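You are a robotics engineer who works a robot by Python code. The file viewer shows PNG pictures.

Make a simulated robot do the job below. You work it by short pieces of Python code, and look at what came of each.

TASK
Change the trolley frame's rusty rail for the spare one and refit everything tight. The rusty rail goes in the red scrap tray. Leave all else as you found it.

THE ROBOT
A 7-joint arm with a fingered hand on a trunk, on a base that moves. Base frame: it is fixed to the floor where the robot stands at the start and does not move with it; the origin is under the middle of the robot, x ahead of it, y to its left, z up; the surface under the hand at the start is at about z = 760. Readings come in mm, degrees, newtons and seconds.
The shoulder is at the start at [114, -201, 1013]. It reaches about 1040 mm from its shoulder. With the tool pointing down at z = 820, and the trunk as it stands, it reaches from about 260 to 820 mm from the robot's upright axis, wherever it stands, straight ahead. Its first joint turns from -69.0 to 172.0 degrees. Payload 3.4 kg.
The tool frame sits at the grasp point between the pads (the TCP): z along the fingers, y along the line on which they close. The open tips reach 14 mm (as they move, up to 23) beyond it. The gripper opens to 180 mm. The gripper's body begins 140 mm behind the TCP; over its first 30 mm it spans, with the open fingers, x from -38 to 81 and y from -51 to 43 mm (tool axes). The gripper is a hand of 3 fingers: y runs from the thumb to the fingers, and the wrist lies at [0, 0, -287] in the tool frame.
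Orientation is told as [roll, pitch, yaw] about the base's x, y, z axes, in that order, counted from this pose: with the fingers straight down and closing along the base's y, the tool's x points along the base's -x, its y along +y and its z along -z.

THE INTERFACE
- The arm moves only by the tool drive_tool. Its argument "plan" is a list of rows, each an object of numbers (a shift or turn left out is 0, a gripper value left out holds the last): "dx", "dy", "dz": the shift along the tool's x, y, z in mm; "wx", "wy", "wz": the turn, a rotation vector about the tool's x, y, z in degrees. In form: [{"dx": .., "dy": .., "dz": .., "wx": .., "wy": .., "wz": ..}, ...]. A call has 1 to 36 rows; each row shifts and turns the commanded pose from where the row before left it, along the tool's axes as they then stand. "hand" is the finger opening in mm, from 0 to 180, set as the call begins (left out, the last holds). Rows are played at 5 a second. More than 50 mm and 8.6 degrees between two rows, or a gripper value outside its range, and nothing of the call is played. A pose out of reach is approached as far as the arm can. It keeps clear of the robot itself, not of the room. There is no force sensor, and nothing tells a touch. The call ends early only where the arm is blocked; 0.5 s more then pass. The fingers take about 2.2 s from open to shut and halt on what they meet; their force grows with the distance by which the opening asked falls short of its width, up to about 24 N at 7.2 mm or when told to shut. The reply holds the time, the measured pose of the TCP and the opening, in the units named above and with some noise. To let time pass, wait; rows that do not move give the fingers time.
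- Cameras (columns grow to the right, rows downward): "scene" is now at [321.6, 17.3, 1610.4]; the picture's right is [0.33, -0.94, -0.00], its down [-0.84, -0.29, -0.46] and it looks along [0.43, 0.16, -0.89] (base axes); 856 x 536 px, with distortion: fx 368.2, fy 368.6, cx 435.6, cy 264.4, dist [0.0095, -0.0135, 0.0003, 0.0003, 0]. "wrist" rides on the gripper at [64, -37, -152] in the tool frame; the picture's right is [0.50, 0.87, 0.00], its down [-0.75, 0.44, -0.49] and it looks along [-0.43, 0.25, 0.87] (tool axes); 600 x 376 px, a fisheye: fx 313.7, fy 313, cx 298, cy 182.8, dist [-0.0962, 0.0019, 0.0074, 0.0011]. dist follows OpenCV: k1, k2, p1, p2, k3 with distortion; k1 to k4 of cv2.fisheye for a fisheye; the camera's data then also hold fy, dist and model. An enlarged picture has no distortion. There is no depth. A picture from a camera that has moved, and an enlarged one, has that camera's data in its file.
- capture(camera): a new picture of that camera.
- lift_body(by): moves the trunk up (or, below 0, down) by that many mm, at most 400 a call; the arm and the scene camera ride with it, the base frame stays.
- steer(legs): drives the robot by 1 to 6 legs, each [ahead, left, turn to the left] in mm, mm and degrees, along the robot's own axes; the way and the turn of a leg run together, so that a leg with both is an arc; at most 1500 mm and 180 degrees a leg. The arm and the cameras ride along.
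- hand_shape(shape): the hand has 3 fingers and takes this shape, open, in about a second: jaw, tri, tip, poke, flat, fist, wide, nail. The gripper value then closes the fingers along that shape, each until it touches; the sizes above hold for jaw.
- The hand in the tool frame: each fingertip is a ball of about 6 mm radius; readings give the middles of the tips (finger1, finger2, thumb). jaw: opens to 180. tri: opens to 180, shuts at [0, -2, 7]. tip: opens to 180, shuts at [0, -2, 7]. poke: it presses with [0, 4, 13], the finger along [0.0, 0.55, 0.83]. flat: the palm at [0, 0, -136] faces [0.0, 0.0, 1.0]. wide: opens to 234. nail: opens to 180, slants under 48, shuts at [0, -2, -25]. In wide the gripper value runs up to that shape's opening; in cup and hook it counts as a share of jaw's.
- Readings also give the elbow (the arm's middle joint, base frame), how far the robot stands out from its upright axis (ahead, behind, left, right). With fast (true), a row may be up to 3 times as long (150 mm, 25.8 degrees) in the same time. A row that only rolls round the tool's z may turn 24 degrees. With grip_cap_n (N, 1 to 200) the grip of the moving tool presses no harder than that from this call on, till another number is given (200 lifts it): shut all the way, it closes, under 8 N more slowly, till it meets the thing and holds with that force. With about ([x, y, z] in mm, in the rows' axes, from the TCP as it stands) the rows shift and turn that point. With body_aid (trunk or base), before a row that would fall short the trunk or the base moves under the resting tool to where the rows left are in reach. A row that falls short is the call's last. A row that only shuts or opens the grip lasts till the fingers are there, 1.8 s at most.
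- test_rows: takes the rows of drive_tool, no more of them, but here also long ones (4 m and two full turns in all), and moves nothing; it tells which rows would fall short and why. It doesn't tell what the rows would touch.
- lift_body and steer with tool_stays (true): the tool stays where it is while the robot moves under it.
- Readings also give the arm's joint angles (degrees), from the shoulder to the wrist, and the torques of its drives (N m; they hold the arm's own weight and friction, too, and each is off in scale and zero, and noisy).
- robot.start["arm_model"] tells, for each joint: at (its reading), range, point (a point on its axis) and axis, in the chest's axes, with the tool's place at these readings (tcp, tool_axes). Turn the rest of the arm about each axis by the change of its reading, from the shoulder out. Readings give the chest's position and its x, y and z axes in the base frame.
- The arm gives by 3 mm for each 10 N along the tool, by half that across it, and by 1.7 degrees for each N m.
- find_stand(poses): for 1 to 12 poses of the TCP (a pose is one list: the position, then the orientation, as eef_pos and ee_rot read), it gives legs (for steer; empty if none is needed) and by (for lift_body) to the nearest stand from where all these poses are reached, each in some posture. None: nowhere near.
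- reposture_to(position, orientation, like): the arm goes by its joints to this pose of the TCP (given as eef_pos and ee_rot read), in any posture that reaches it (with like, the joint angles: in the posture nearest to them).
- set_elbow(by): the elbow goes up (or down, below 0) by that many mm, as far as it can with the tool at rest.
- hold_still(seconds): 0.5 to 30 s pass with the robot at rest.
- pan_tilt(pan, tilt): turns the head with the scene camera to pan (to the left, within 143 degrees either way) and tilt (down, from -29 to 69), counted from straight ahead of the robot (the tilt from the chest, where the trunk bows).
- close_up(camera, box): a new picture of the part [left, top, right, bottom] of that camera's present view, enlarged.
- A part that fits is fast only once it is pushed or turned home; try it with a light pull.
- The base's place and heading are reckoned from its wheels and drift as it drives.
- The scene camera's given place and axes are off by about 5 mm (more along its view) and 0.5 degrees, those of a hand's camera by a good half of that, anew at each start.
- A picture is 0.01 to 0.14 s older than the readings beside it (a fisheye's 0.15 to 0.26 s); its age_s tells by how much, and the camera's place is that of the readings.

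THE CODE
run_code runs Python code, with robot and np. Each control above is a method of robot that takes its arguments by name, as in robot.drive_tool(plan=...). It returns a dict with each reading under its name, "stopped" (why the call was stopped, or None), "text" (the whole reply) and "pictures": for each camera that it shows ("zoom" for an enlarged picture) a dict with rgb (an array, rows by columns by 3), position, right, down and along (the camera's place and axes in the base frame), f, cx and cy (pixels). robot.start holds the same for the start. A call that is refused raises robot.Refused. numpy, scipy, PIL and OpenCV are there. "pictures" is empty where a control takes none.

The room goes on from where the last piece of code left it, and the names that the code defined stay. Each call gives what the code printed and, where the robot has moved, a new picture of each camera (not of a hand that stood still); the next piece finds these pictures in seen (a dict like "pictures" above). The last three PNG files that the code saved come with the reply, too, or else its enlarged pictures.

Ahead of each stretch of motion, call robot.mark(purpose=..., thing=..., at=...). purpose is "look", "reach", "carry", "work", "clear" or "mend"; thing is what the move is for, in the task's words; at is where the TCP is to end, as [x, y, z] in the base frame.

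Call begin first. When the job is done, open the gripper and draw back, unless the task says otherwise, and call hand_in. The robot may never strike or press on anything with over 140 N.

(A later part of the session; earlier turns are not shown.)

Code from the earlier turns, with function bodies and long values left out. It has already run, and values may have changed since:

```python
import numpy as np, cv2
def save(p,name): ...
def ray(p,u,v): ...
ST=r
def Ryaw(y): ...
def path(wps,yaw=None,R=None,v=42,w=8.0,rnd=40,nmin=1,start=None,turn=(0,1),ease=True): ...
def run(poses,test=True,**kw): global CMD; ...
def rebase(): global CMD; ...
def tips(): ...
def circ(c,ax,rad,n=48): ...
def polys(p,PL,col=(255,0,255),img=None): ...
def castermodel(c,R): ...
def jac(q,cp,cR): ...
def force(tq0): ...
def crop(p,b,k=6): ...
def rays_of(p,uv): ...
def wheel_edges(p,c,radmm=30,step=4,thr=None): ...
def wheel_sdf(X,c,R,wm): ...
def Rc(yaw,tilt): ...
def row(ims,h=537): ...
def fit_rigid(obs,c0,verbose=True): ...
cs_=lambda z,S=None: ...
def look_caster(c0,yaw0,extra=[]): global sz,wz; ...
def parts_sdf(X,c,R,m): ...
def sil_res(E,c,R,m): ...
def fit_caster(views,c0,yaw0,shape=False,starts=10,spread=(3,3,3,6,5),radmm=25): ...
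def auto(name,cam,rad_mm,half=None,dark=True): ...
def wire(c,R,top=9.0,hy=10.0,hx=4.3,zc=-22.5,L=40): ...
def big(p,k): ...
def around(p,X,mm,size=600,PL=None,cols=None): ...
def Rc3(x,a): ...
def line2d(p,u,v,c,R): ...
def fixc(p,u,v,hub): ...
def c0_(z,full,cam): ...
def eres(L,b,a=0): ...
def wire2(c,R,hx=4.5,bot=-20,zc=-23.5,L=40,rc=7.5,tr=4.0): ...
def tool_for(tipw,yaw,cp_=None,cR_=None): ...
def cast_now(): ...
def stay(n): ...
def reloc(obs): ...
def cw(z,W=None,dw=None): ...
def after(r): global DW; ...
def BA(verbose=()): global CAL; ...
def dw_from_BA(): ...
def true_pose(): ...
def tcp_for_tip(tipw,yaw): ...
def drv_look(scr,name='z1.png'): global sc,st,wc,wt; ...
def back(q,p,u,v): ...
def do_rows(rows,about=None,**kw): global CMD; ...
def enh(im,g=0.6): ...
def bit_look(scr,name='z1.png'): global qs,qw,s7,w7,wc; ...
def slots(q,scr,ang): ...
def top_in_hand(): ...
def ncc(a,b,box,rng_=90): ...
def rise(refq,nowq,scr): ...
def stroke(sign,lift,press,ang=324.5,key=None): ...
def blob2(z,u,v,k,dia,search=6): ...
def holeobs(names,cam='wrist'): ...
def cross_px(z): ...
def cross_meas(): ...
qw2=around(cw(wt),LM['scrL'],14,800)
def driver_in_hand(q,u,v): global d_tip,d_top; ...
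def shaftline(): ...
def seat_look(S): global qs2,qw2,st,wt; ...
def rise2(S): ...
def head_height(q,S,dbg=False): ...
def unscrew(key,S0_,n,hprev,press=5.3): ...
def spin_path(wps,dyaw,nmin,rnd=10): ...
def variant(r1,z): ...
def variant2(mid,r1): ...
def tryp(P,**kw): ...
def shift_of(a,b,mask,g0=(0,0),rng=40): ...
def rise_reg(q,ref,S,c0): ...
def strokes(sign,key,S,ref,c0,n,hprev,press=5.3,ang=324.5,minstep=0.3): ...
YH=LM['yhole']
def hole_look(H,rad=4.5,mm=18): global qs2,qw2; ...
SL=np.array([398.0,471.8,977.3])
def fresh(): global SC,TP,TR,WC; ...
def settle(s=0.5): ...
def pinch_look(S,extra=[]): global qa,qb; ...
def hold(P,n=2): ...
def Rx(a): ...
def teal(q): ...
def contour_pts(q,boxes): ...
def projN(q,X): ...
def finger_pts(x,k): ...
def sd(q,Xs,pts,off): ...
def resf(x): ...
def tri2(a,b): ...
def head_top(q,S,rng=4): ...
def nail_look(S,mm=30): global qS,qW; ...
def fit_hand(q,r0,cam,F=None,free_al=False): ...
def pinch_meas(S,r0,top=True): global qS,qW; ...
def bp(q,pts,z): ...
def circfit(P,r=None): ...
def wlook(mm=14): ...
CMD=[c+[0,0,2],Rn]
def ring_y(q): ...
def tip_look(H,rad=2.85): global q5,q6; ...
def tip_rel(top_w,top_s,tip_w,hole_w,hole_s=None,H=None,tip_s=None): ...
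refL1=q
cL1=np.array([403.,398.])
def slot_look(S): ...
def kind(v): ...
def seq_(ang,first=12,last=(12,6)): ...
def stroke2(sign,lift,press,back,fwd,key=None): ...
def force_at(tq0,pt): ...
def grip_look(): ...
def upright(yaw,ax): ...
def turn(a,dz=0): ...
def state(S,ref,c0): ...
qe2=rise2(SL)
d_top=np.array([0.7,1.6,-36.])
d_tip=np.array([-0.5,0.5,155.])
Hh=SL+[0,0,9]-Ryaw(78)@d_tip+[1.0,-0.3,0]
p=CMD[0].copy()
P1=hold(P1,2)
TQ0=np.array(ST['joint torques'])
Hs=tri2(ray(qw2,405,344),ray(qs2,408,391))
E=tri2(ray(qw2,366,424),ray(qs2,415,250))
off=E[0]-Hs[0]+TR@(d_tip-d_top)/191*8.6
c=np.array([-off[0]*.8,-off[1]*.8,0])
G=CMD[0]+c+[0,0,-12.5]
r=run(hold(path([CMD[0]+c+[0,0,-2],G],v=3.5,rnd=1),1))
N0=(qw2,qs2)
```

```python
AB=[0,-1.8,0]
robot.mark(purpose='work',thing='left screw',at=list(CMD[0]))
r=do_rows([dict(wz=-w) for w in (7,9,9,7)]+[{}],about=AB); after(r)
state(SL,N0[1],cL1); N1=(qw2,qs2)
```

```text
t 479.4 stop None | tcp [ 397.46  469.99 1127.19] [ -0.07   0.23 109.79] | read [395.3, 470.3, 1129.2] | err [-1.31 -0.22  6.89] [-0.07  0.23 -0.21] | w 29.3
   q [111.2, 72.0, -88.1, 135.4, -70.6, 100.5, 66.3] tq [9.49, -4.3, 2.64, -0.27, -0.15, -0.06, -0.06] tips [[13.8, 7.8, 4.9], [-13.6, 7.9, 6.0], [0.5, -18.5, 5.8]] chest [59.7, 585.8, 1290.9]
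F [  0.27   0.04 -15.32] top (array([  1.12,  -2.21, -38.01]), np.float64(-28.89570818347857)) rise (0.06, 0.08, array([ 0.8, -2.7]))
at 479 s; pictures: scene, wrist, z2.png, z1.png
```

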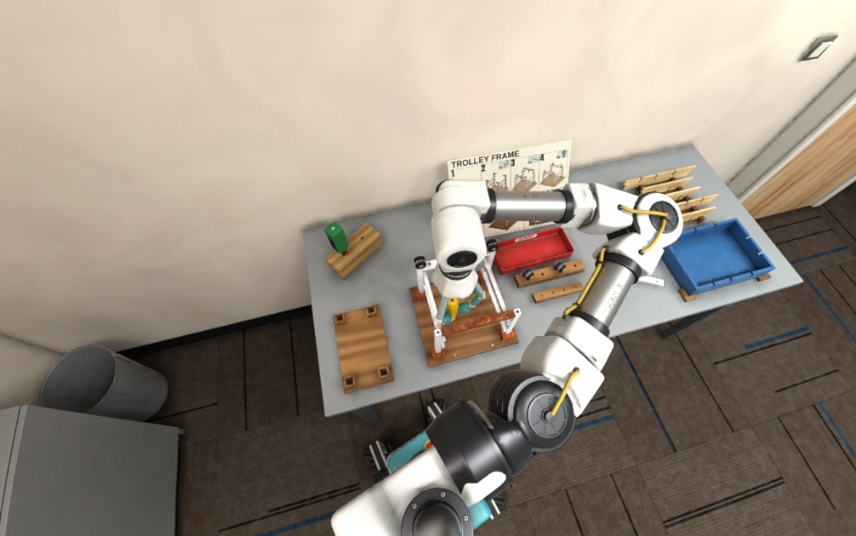

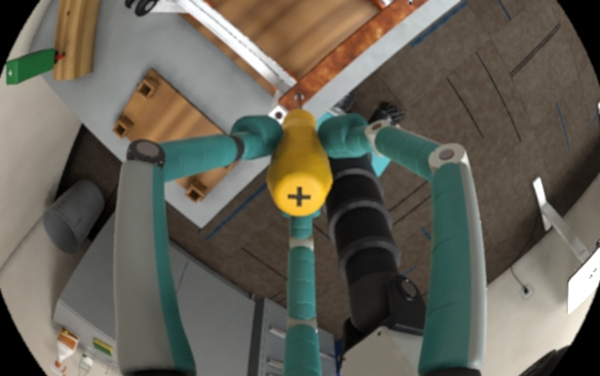

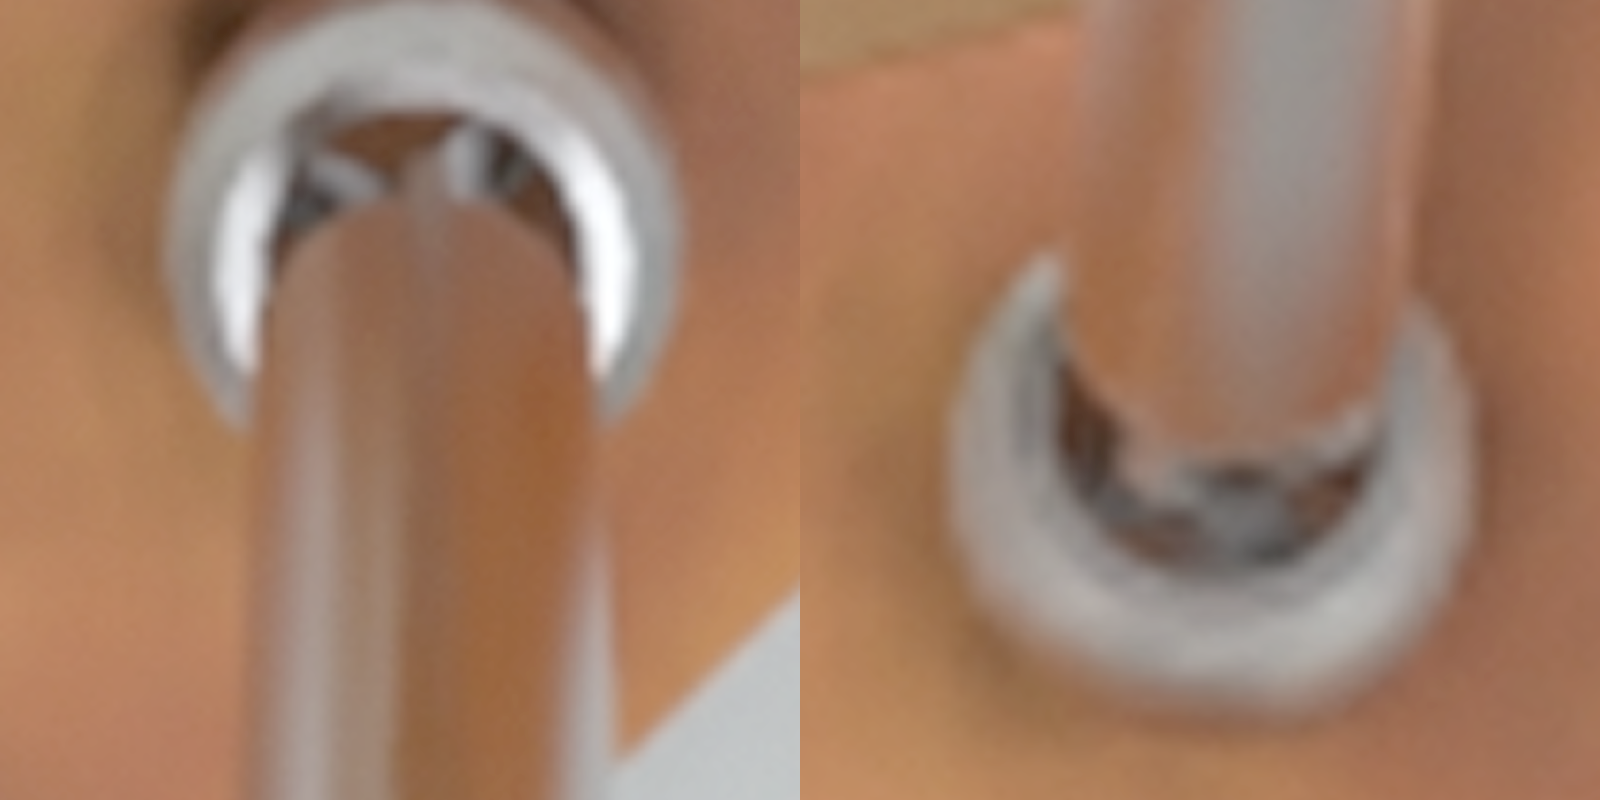

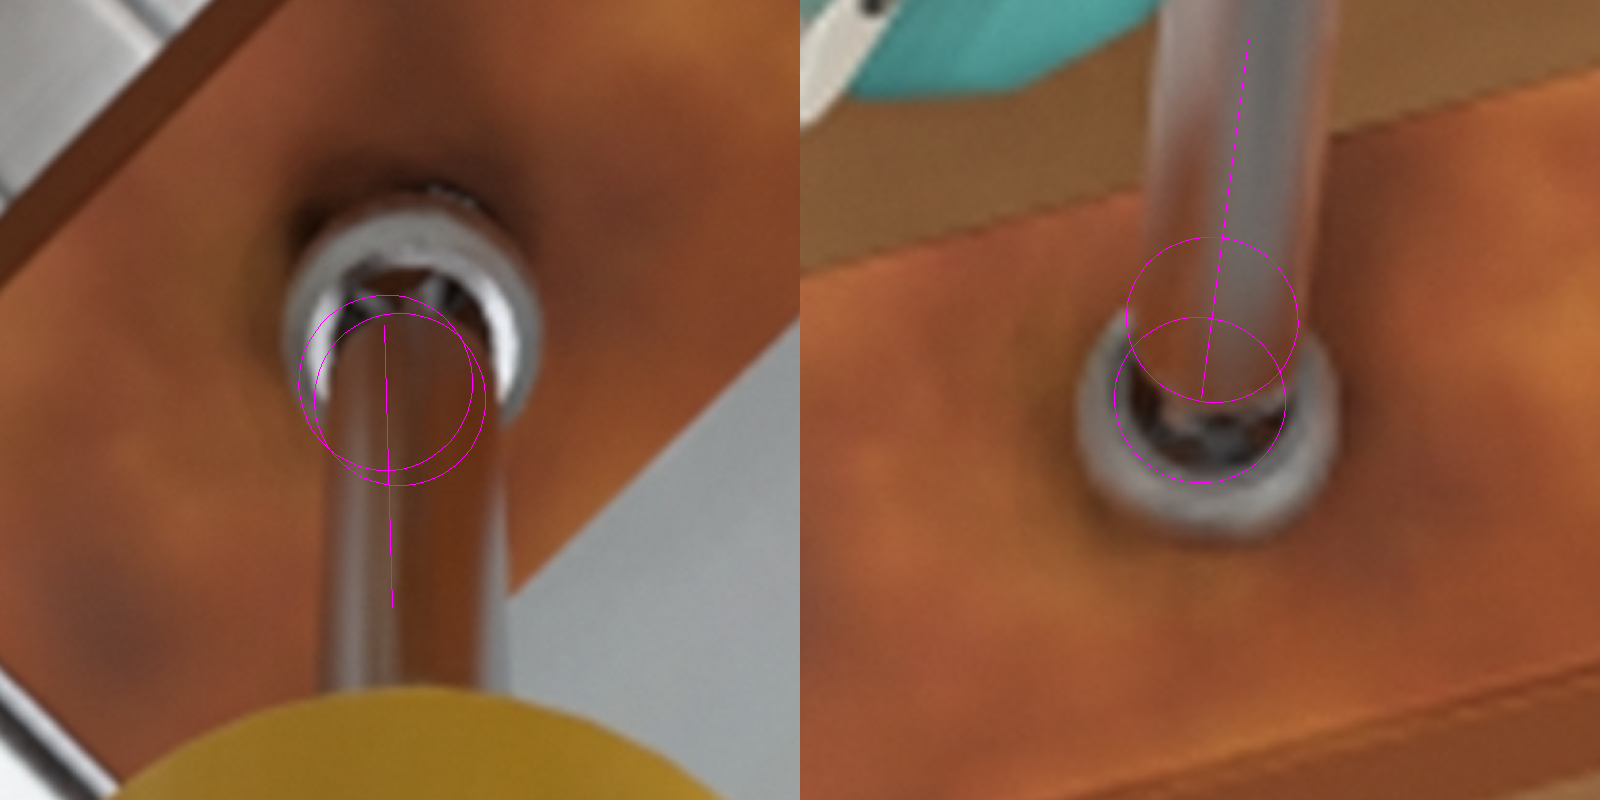

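```python
robot.mark(purpose='mend',thing='left screw',at=list(CMD[0]))
r=do_rows([dict(wz=w) for w in (8,15,15,15,14,8)]+[{}],about=AB); after(r)
state(SL,N0[1],cL1); N2=(qw2,qs2)
```

```text
t 481.1 stop None | tcp [ 397.77  472.34 1125.14] [-0.11 -0.19 35.04] | read [396.7, 471.1, 1127.6] | err [-1.66  0.04  4.84] [-0.11 -0.19  0.04] | w 29.1
   q [114.9, 71.9, -92.6, 135.5, -70.5, 98.9, 140.7] tq [8.84, -4.26, 2.71, -1.02, -0.03, -0.12, -0.07] tips [[13.8, 7.8, 4.9], [-13.6, 7.9, 6.0], [0.5, -18.5, 5.8]] chest [60.1, 584.5, 1291.8]
F [  0.16   0.15 -14.38] top (array([  0.35,  -2.01, -37.34]), np.float64(-30.263192332748105)) rise (1.12, 0.62, array([-18.5,   3.1]))
at 481 s; pictures: scene, wrist, z2.png, z1.png
```

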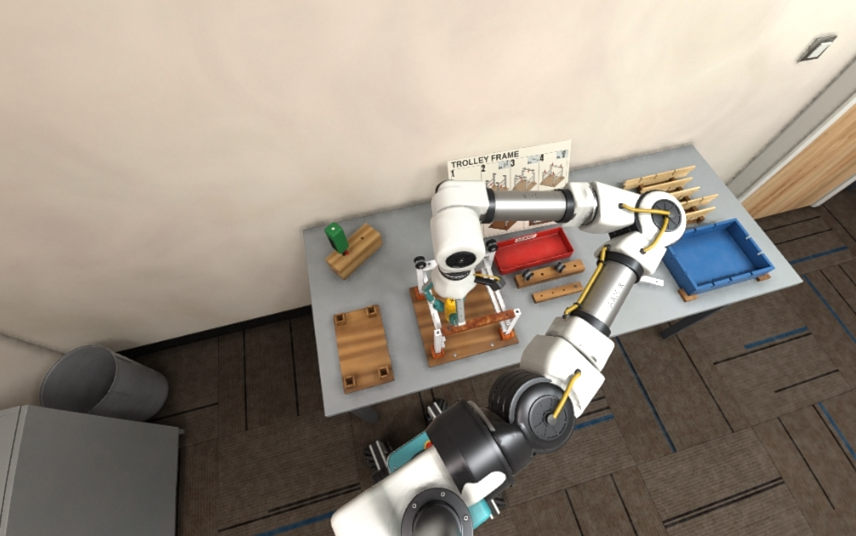

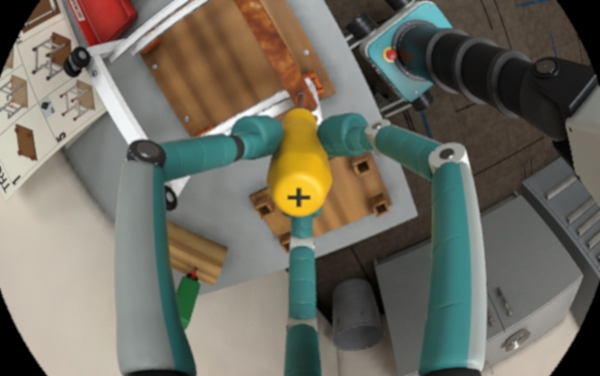

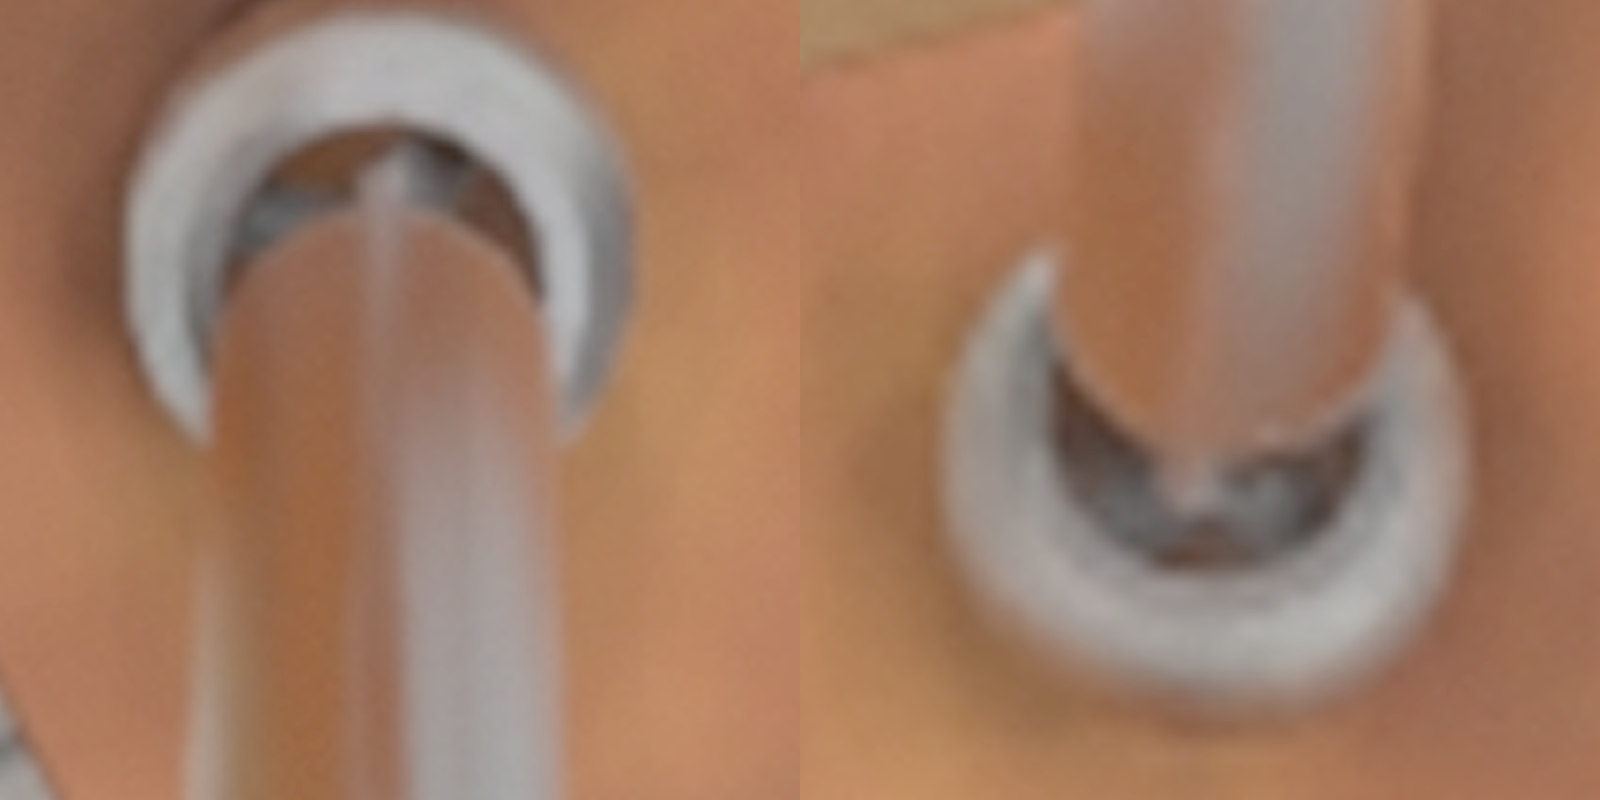

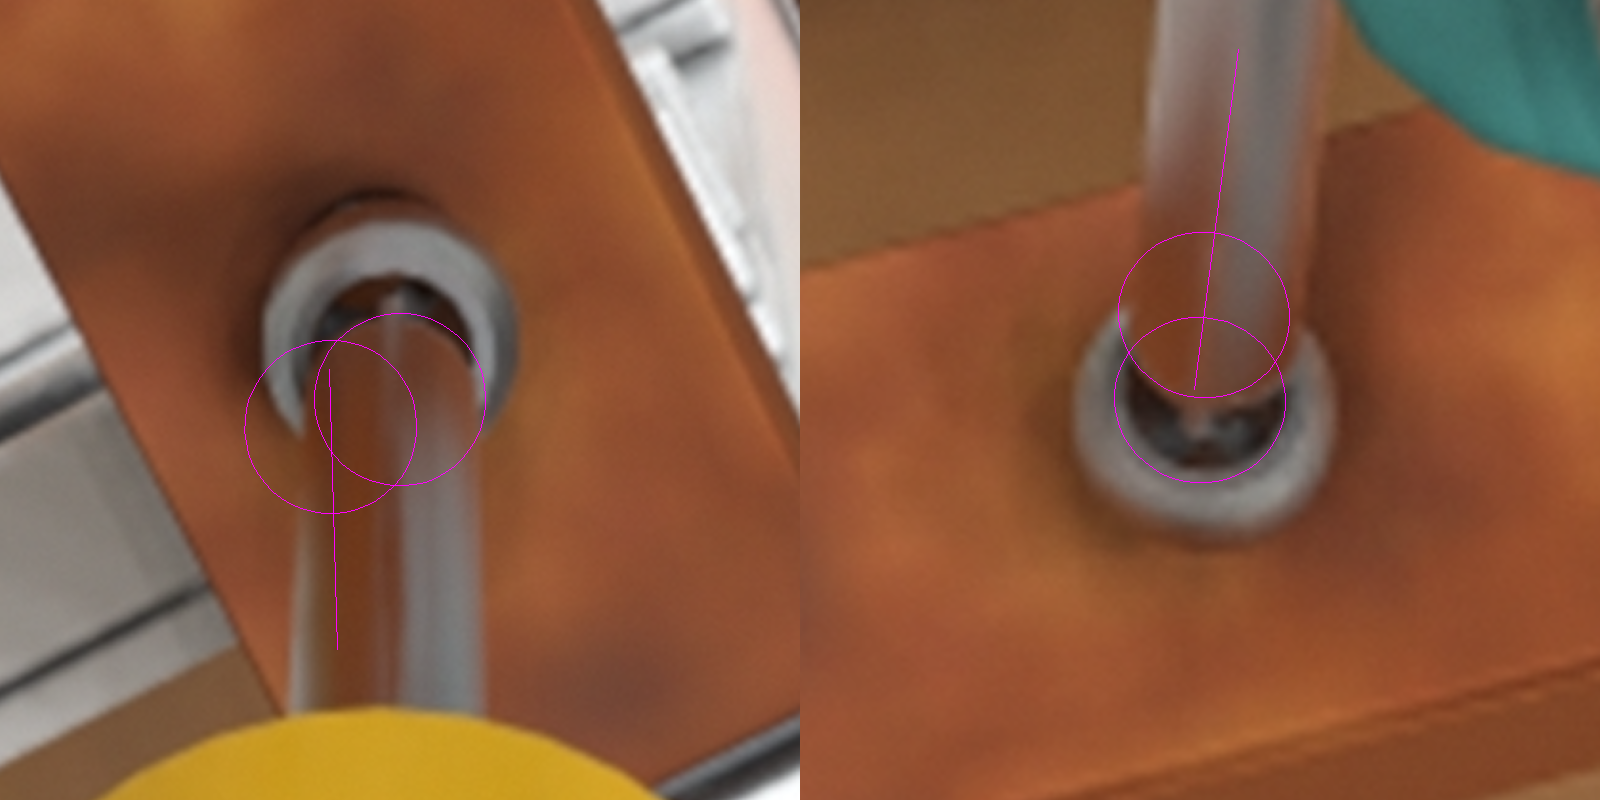

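```python
robot.mark(purpose='work',thing='left screw',at=list(CMD[0]))
turn(135,0.6)
state(SL,N0[1],cL1); N3=(qw2,qs2)
```

```text
t 483.3 stop None | tcp [ 398.2   469.21 1126.6 ] [  0.08   0.05 169.66] | read [397.4, 468.0, 1126.6] | err [-1.95  0.16  6.9 ] [ 0.08  0.05 -0.34] | w 29.7
   q [110.8, 72.4, -87.5, 135.1, -70.5, 100.8, 6.0] tq [8.08, -3.45, 2.42, 0.21, -0.24, -0.13, -0.13] tips [[13.8, 7.8, 4.9], [-14.1, 7.2, 5.5], [0.1, -17.3, 5.5]] chest [60.7, 585.1, 1289.1]
F [  0.09   0.28 -17.61] top (array([  1.27,  -2.1 , -38.52]), np.float64(-28.88887974183695)) rise (-0.65, 0.18, array([ 7.2, -5.2]))
at 483 s; pictures: scene, wrist, z2.png, z1.png
```

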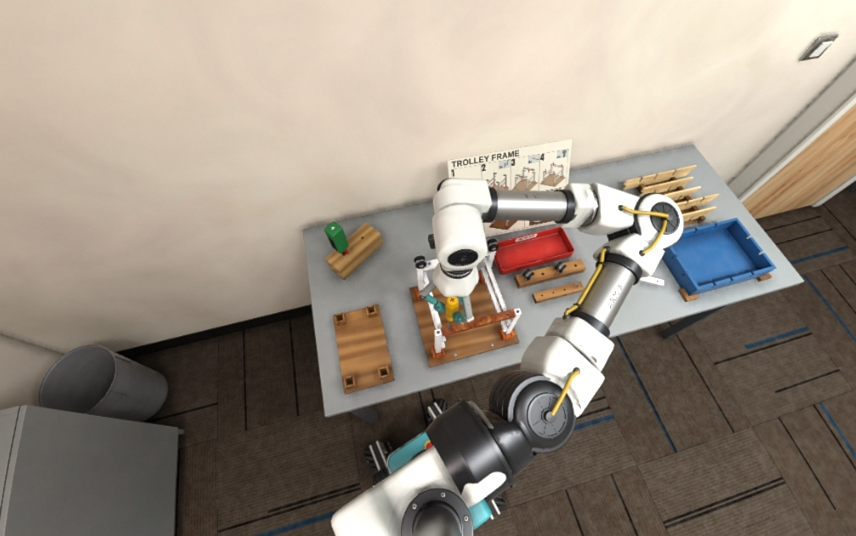

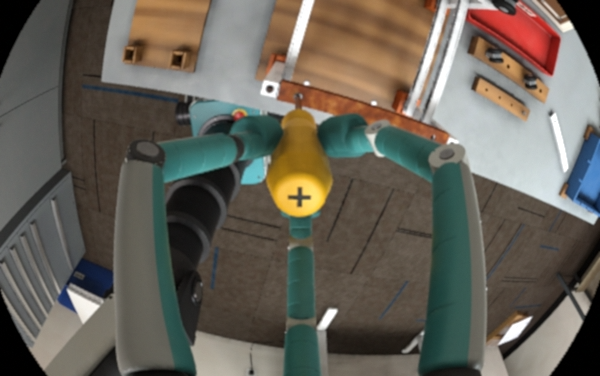

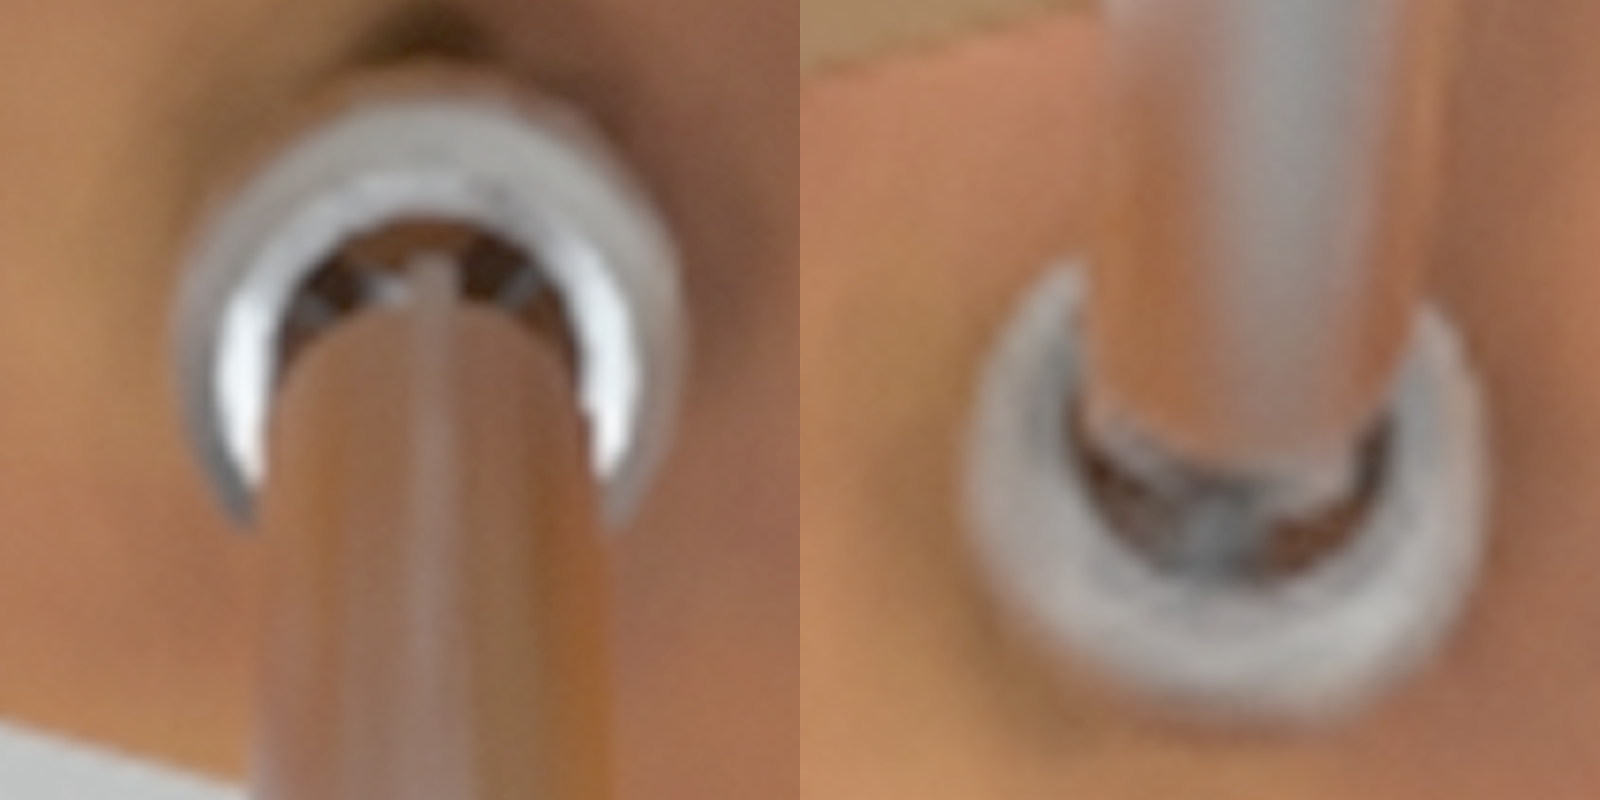

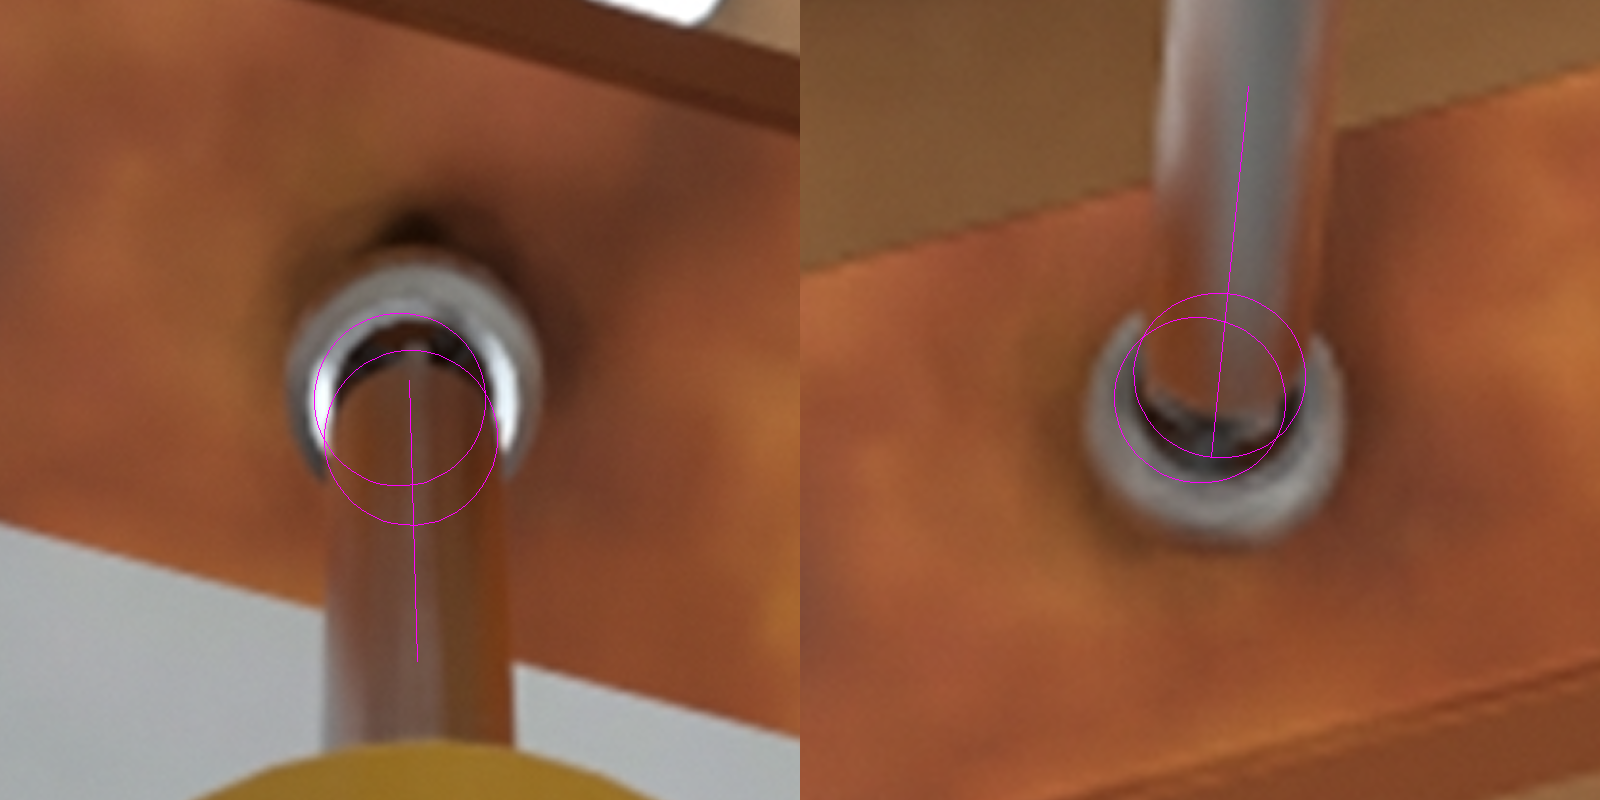

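```python
p=CMD[0].copy(); G=p+[-5,0,24]
robot.mark(purpose='clear',thing='left screw',at=list(G))
R_=CMD[1].copy()
P=[(p+np.array(d),R_) for d in ([-1.5,0,2.5],[-3.2,0,5],[-4.5,0,6.5],[-5,0,8.5],[-5,0,12],[-5,0,18],[-5,0,24],[-5,0,24],[-5,0,24])]
r=run(P)
seat_look(SL); N4=(qw2,qs2); print(rise_reg(qs2,qe2,SL,np.array([409,395.])),top_in_hand())
save(np.hstack([qe2['rgb'],qs2['rgb']]),'z2.png')
```

```text
t 485.3 stop None | tcp [ 392.85  468.53 1144.78] [  0.04  -0.14 169.73] | read [392.9, 468.4, 1145.4] | err [-2.3  -0.52  1.08] [ 0.04 -0.14 -0.27] | w 29.0
   q [112.3, 71.3, -85.6, 134.8, -67.5, 102.6, 7.2] tq [13.24, -4.56, 5.84, -3.03, 0.91, -0.11, -0.1] tips [[14.3, 7.7, 5.4], [-13.0, 7.8, 5.9], [-0.3, -18.5, 6.3]] chest [61.8, 583.6, 1288.1]
(-0.72, 0.28, array([-0.8,  0.7])) (array([  0.37,  -2.04, -36.38]), np.float64(-29.745550729819637))
at 485 s; pictures: scene, wrist, z1.png, z2.png
```

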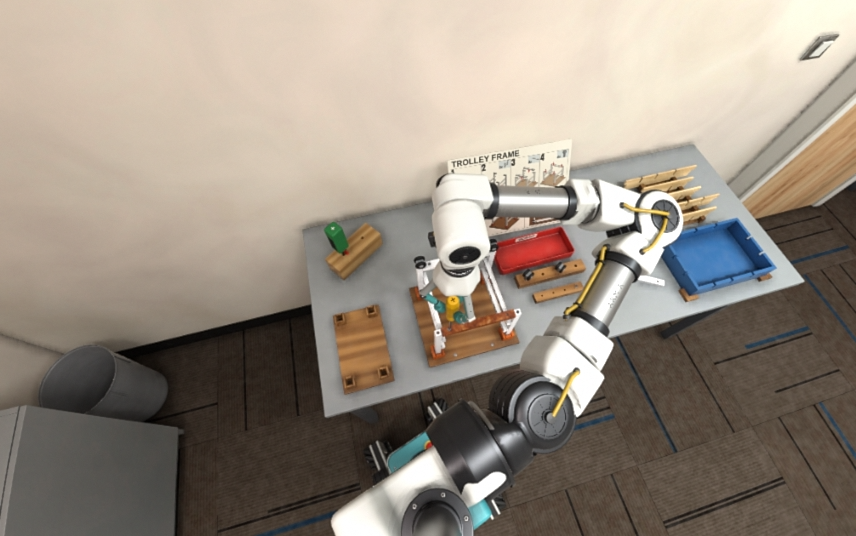

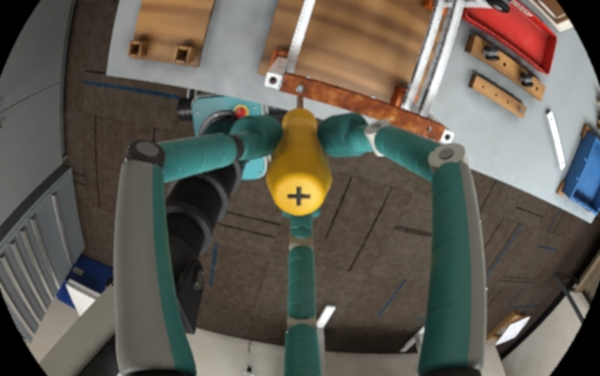

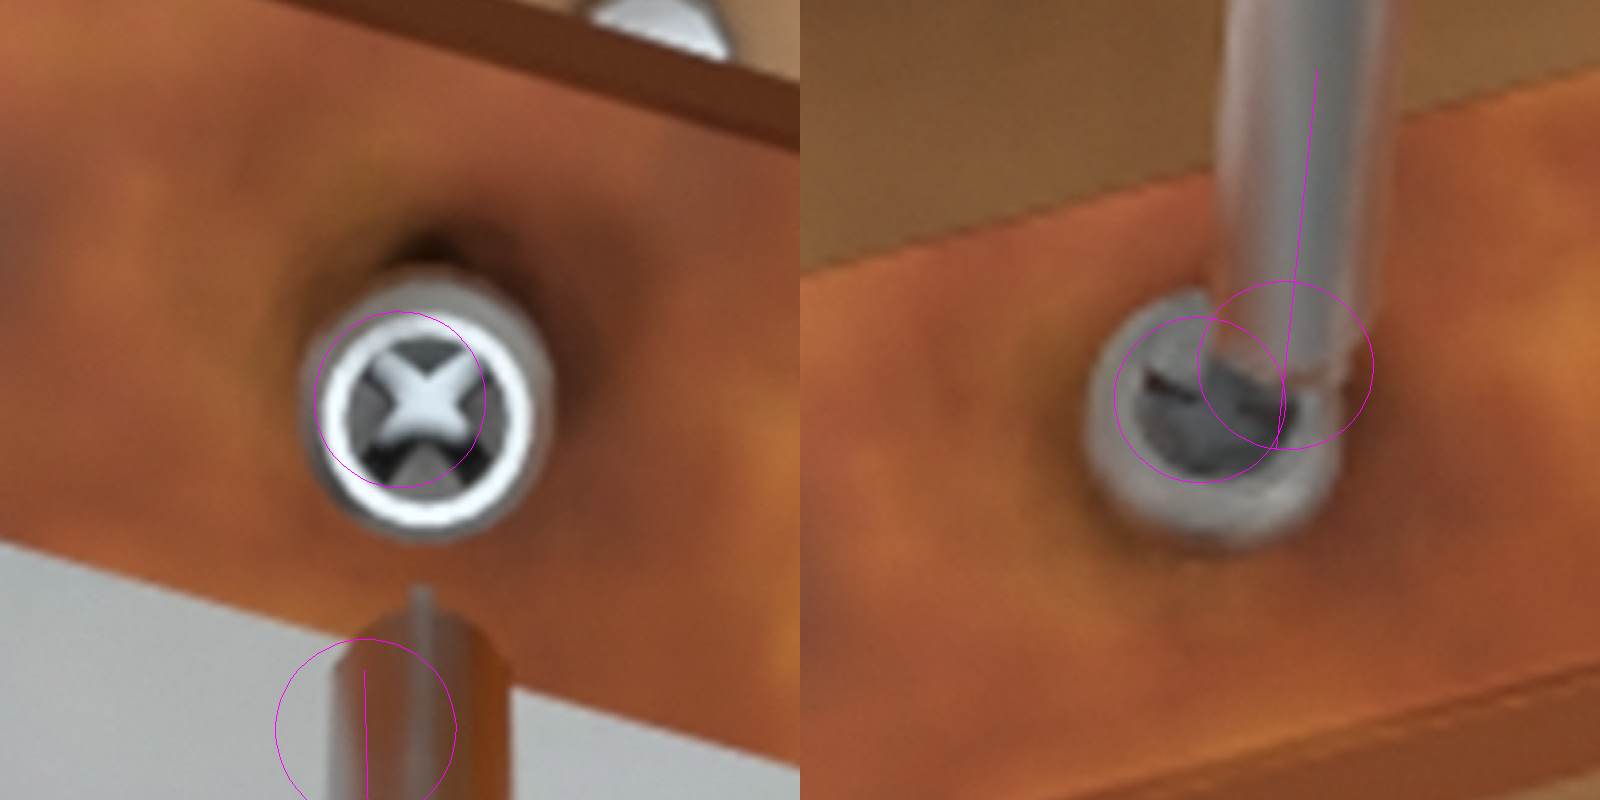

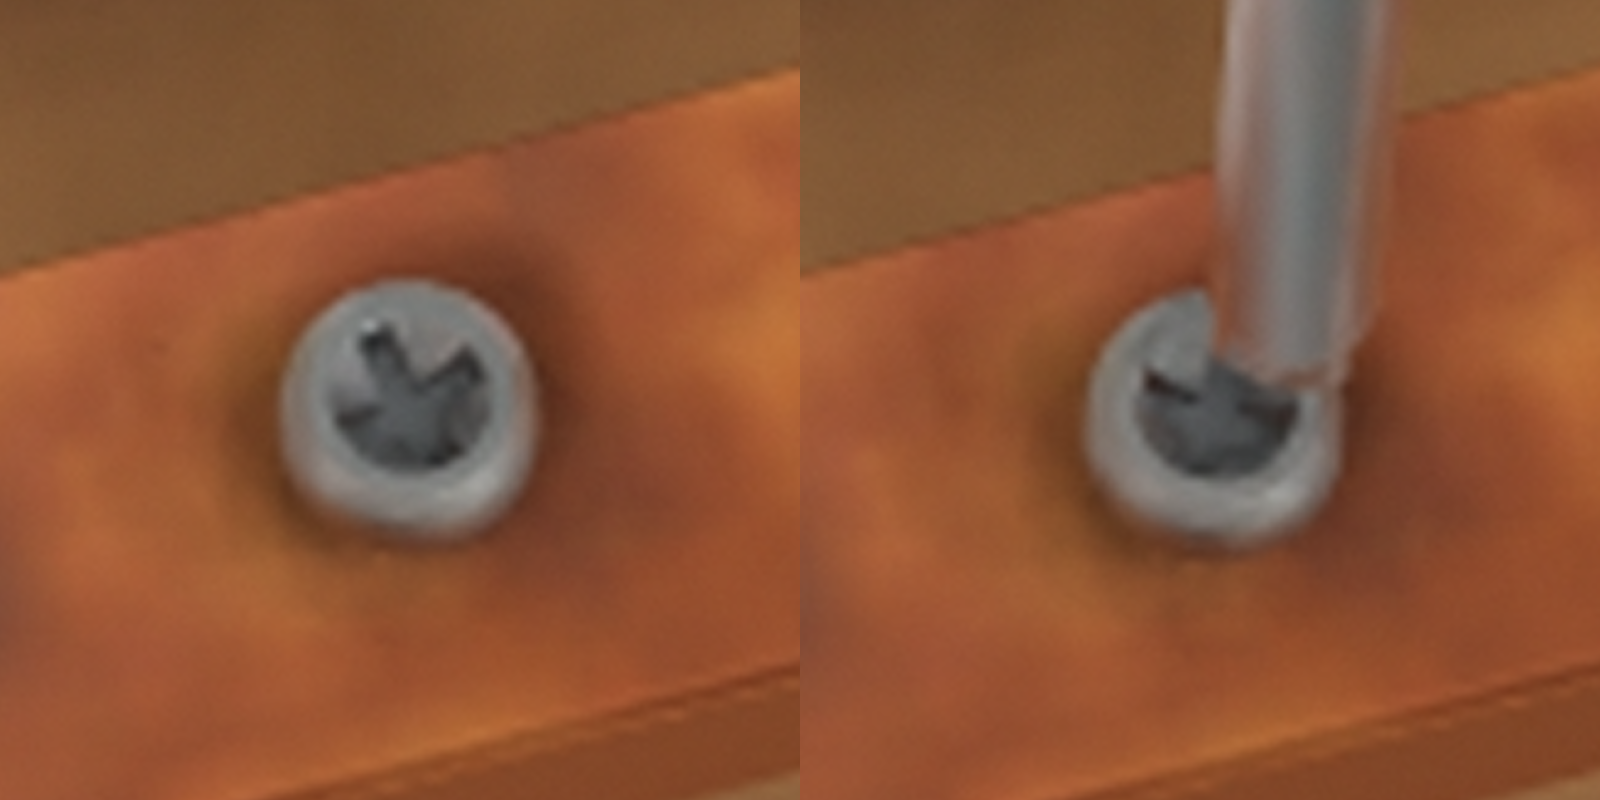

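```python
print(driver_in_hand(qw2,421,695))
Hh=np.array([816.9,681.8,827.3])+[0,0,16]-Ryaw(177)@d_tip+[0.6,3.3,2]
p=CMD[0].copy()
P1=hold(path([p+[3,0,36],[605,425,1184],[690,528,1180],[Hh[0]-25,Hh[1]-35,1100],Hh+[0,0,30],Hh],yaw=177,v=45,w=8.4,rnd=[25,50,50,50,20],turn=(0.08,0.92)),2)
robot.mark(purpose='carry',thing='yellow screwdriver back to its stand',at=list(Hh))
r=run(P1)
print(top_in_hand()); hole_look(YH)
```

```text
top [  0.36  -2.04 -36.38] tip [  0.89  -1.07 154.62]
[393.52 469.39 990.16]
t 490.1 stop None | tcp [ 813.51  682.68 1000.03] [  0.04  -0.01 176.97] | read [813.4, 681.3, 999.8] | err [-3.04 -1.4   0.11] [ 0.04 -0.01 -0.03] | w 28.8
   q [91.6, 18.6, -91.4, 31.9, -88.9, 89.7, -52.9] tq [31.45, 0.6, 4.92, 0.46, 0.83, -0.24, -0.06] tips [[14.3, 7.7, 5.4], [-13.0, 7.8, 5.9], [-0.3, -18.5, 6.3]] chest [64.3, 587.0, 1287.9]
(array([  0.37,  -2.02, -36.46]), np.float64(-29.516235576534292))
tip [814.43 683.61 845.41]
at 490 s; pictures: scene, wrist, z1.png
```

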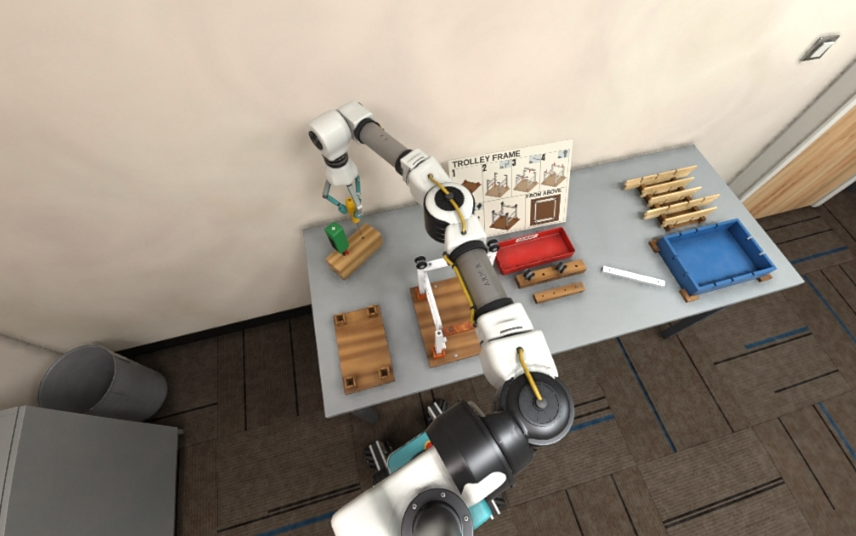

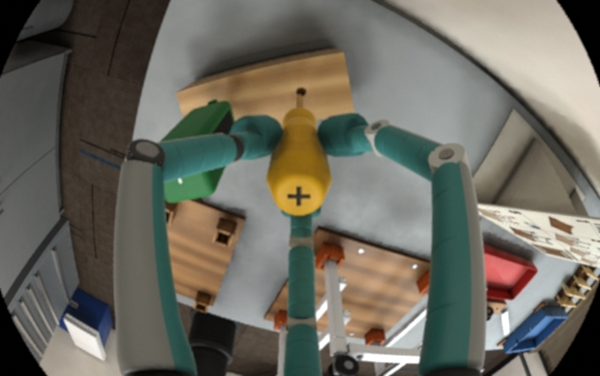

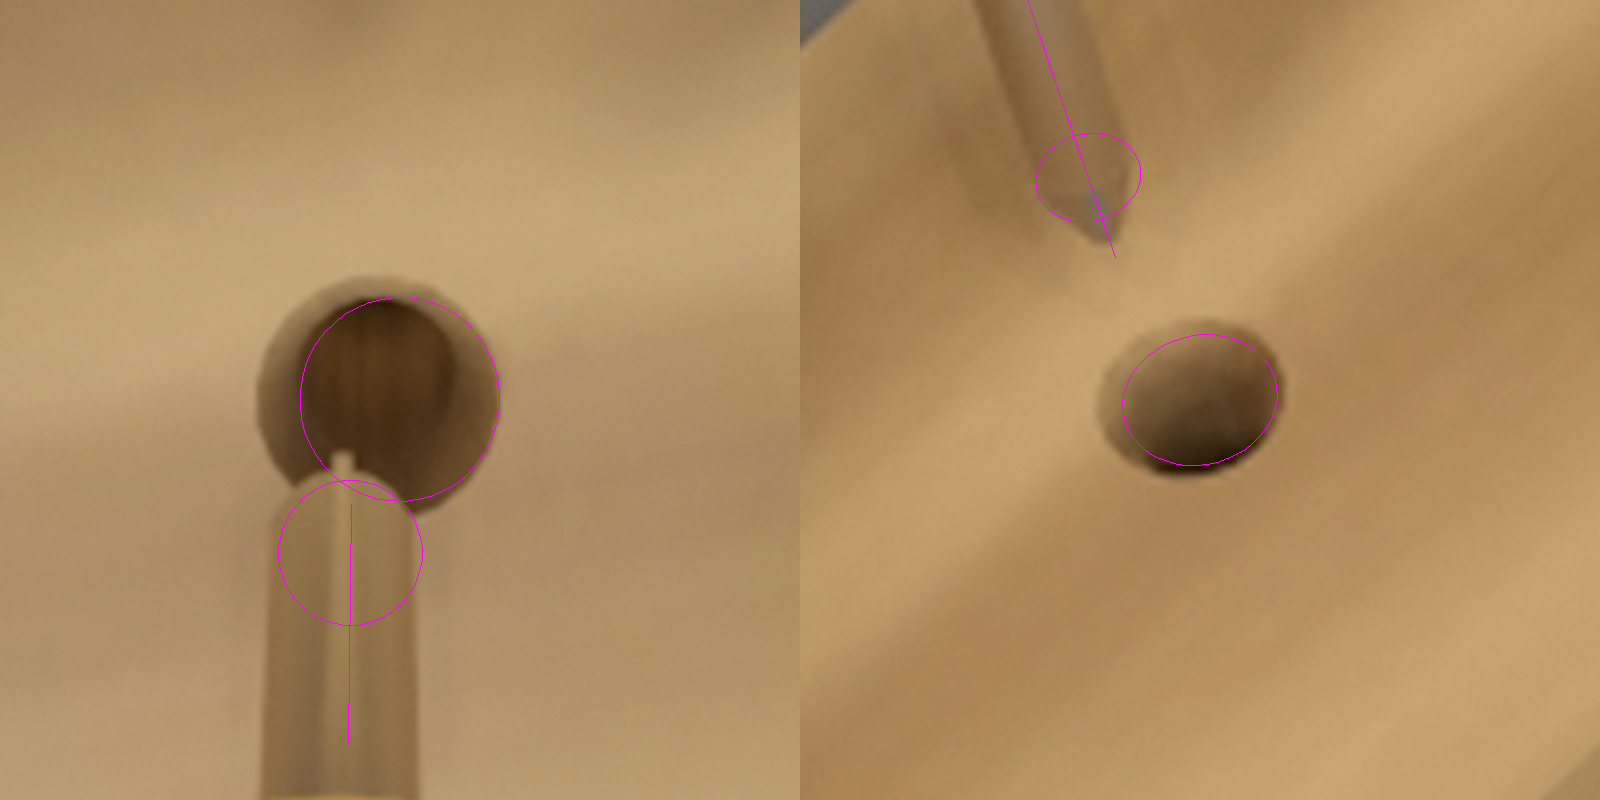

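```python
T=tri2(ray(qw2,343,490),ray(qs2,308,242)); H=tri2(ray(qw2,378,397),ray(qs2,391,398)); off=T[0]-H[0]; print(T,H,off)
p=CMD[0].copy(); c=np.r_[-off[:2],0]+[0,0.7,0]
a=p+c+[0,0,-9]; b=p+c+[0,0,-off[2]-10]; G=p+c+[0,0.5,-off[2]-63.5]
robot.mark(purpose='carry',thing='yellow screwdriver back to its stand',at=list(G))
TQ0=np.array(ST['joint torques'])
r=run(path([a,b],v=10,rnd=4)); hole_look(YH); print(force(TQ0),G)
```

```text
(array([815.  , 684.1 , 846.17]), [np.float64(0.18279094765094017), np.float64(0.18279094765069984)]) (array([815.58, 682.51, 827.82]), [np.float64(0.24843791167481424), np.float64(0.2484379116749248)]) [-0.58  1.59 18.35]
t 491.5 stop None | tcp [816.2  678.83 970.5 ] [  0.09  -0.13 177.  ] | read [814.6, 679.2, 970.7] | err [-0.93 -4.36 -1.06] [ 0.09 -0.13 -0.  ] | w 28.8
   q [89.4, 18.1, -91.6, 30.4, -89.2, 87.6, -53.8] tq [30.65, -0.04, 4.8, 0.39, 0.91, -0.23, -0.09] tips [[14.3, 7.7, 5.4], [-13.0, 7.8, 5.9], [-0.3, -18.5, 6.3]] chest [64.4, 586.9, 1287.9]
tip [816.78 679.63 815.88]
[-0.27  0.38 -0.99] [817.13 683.69 918.07]
at 492 s; pictures: scene, wrist, z1.png
```

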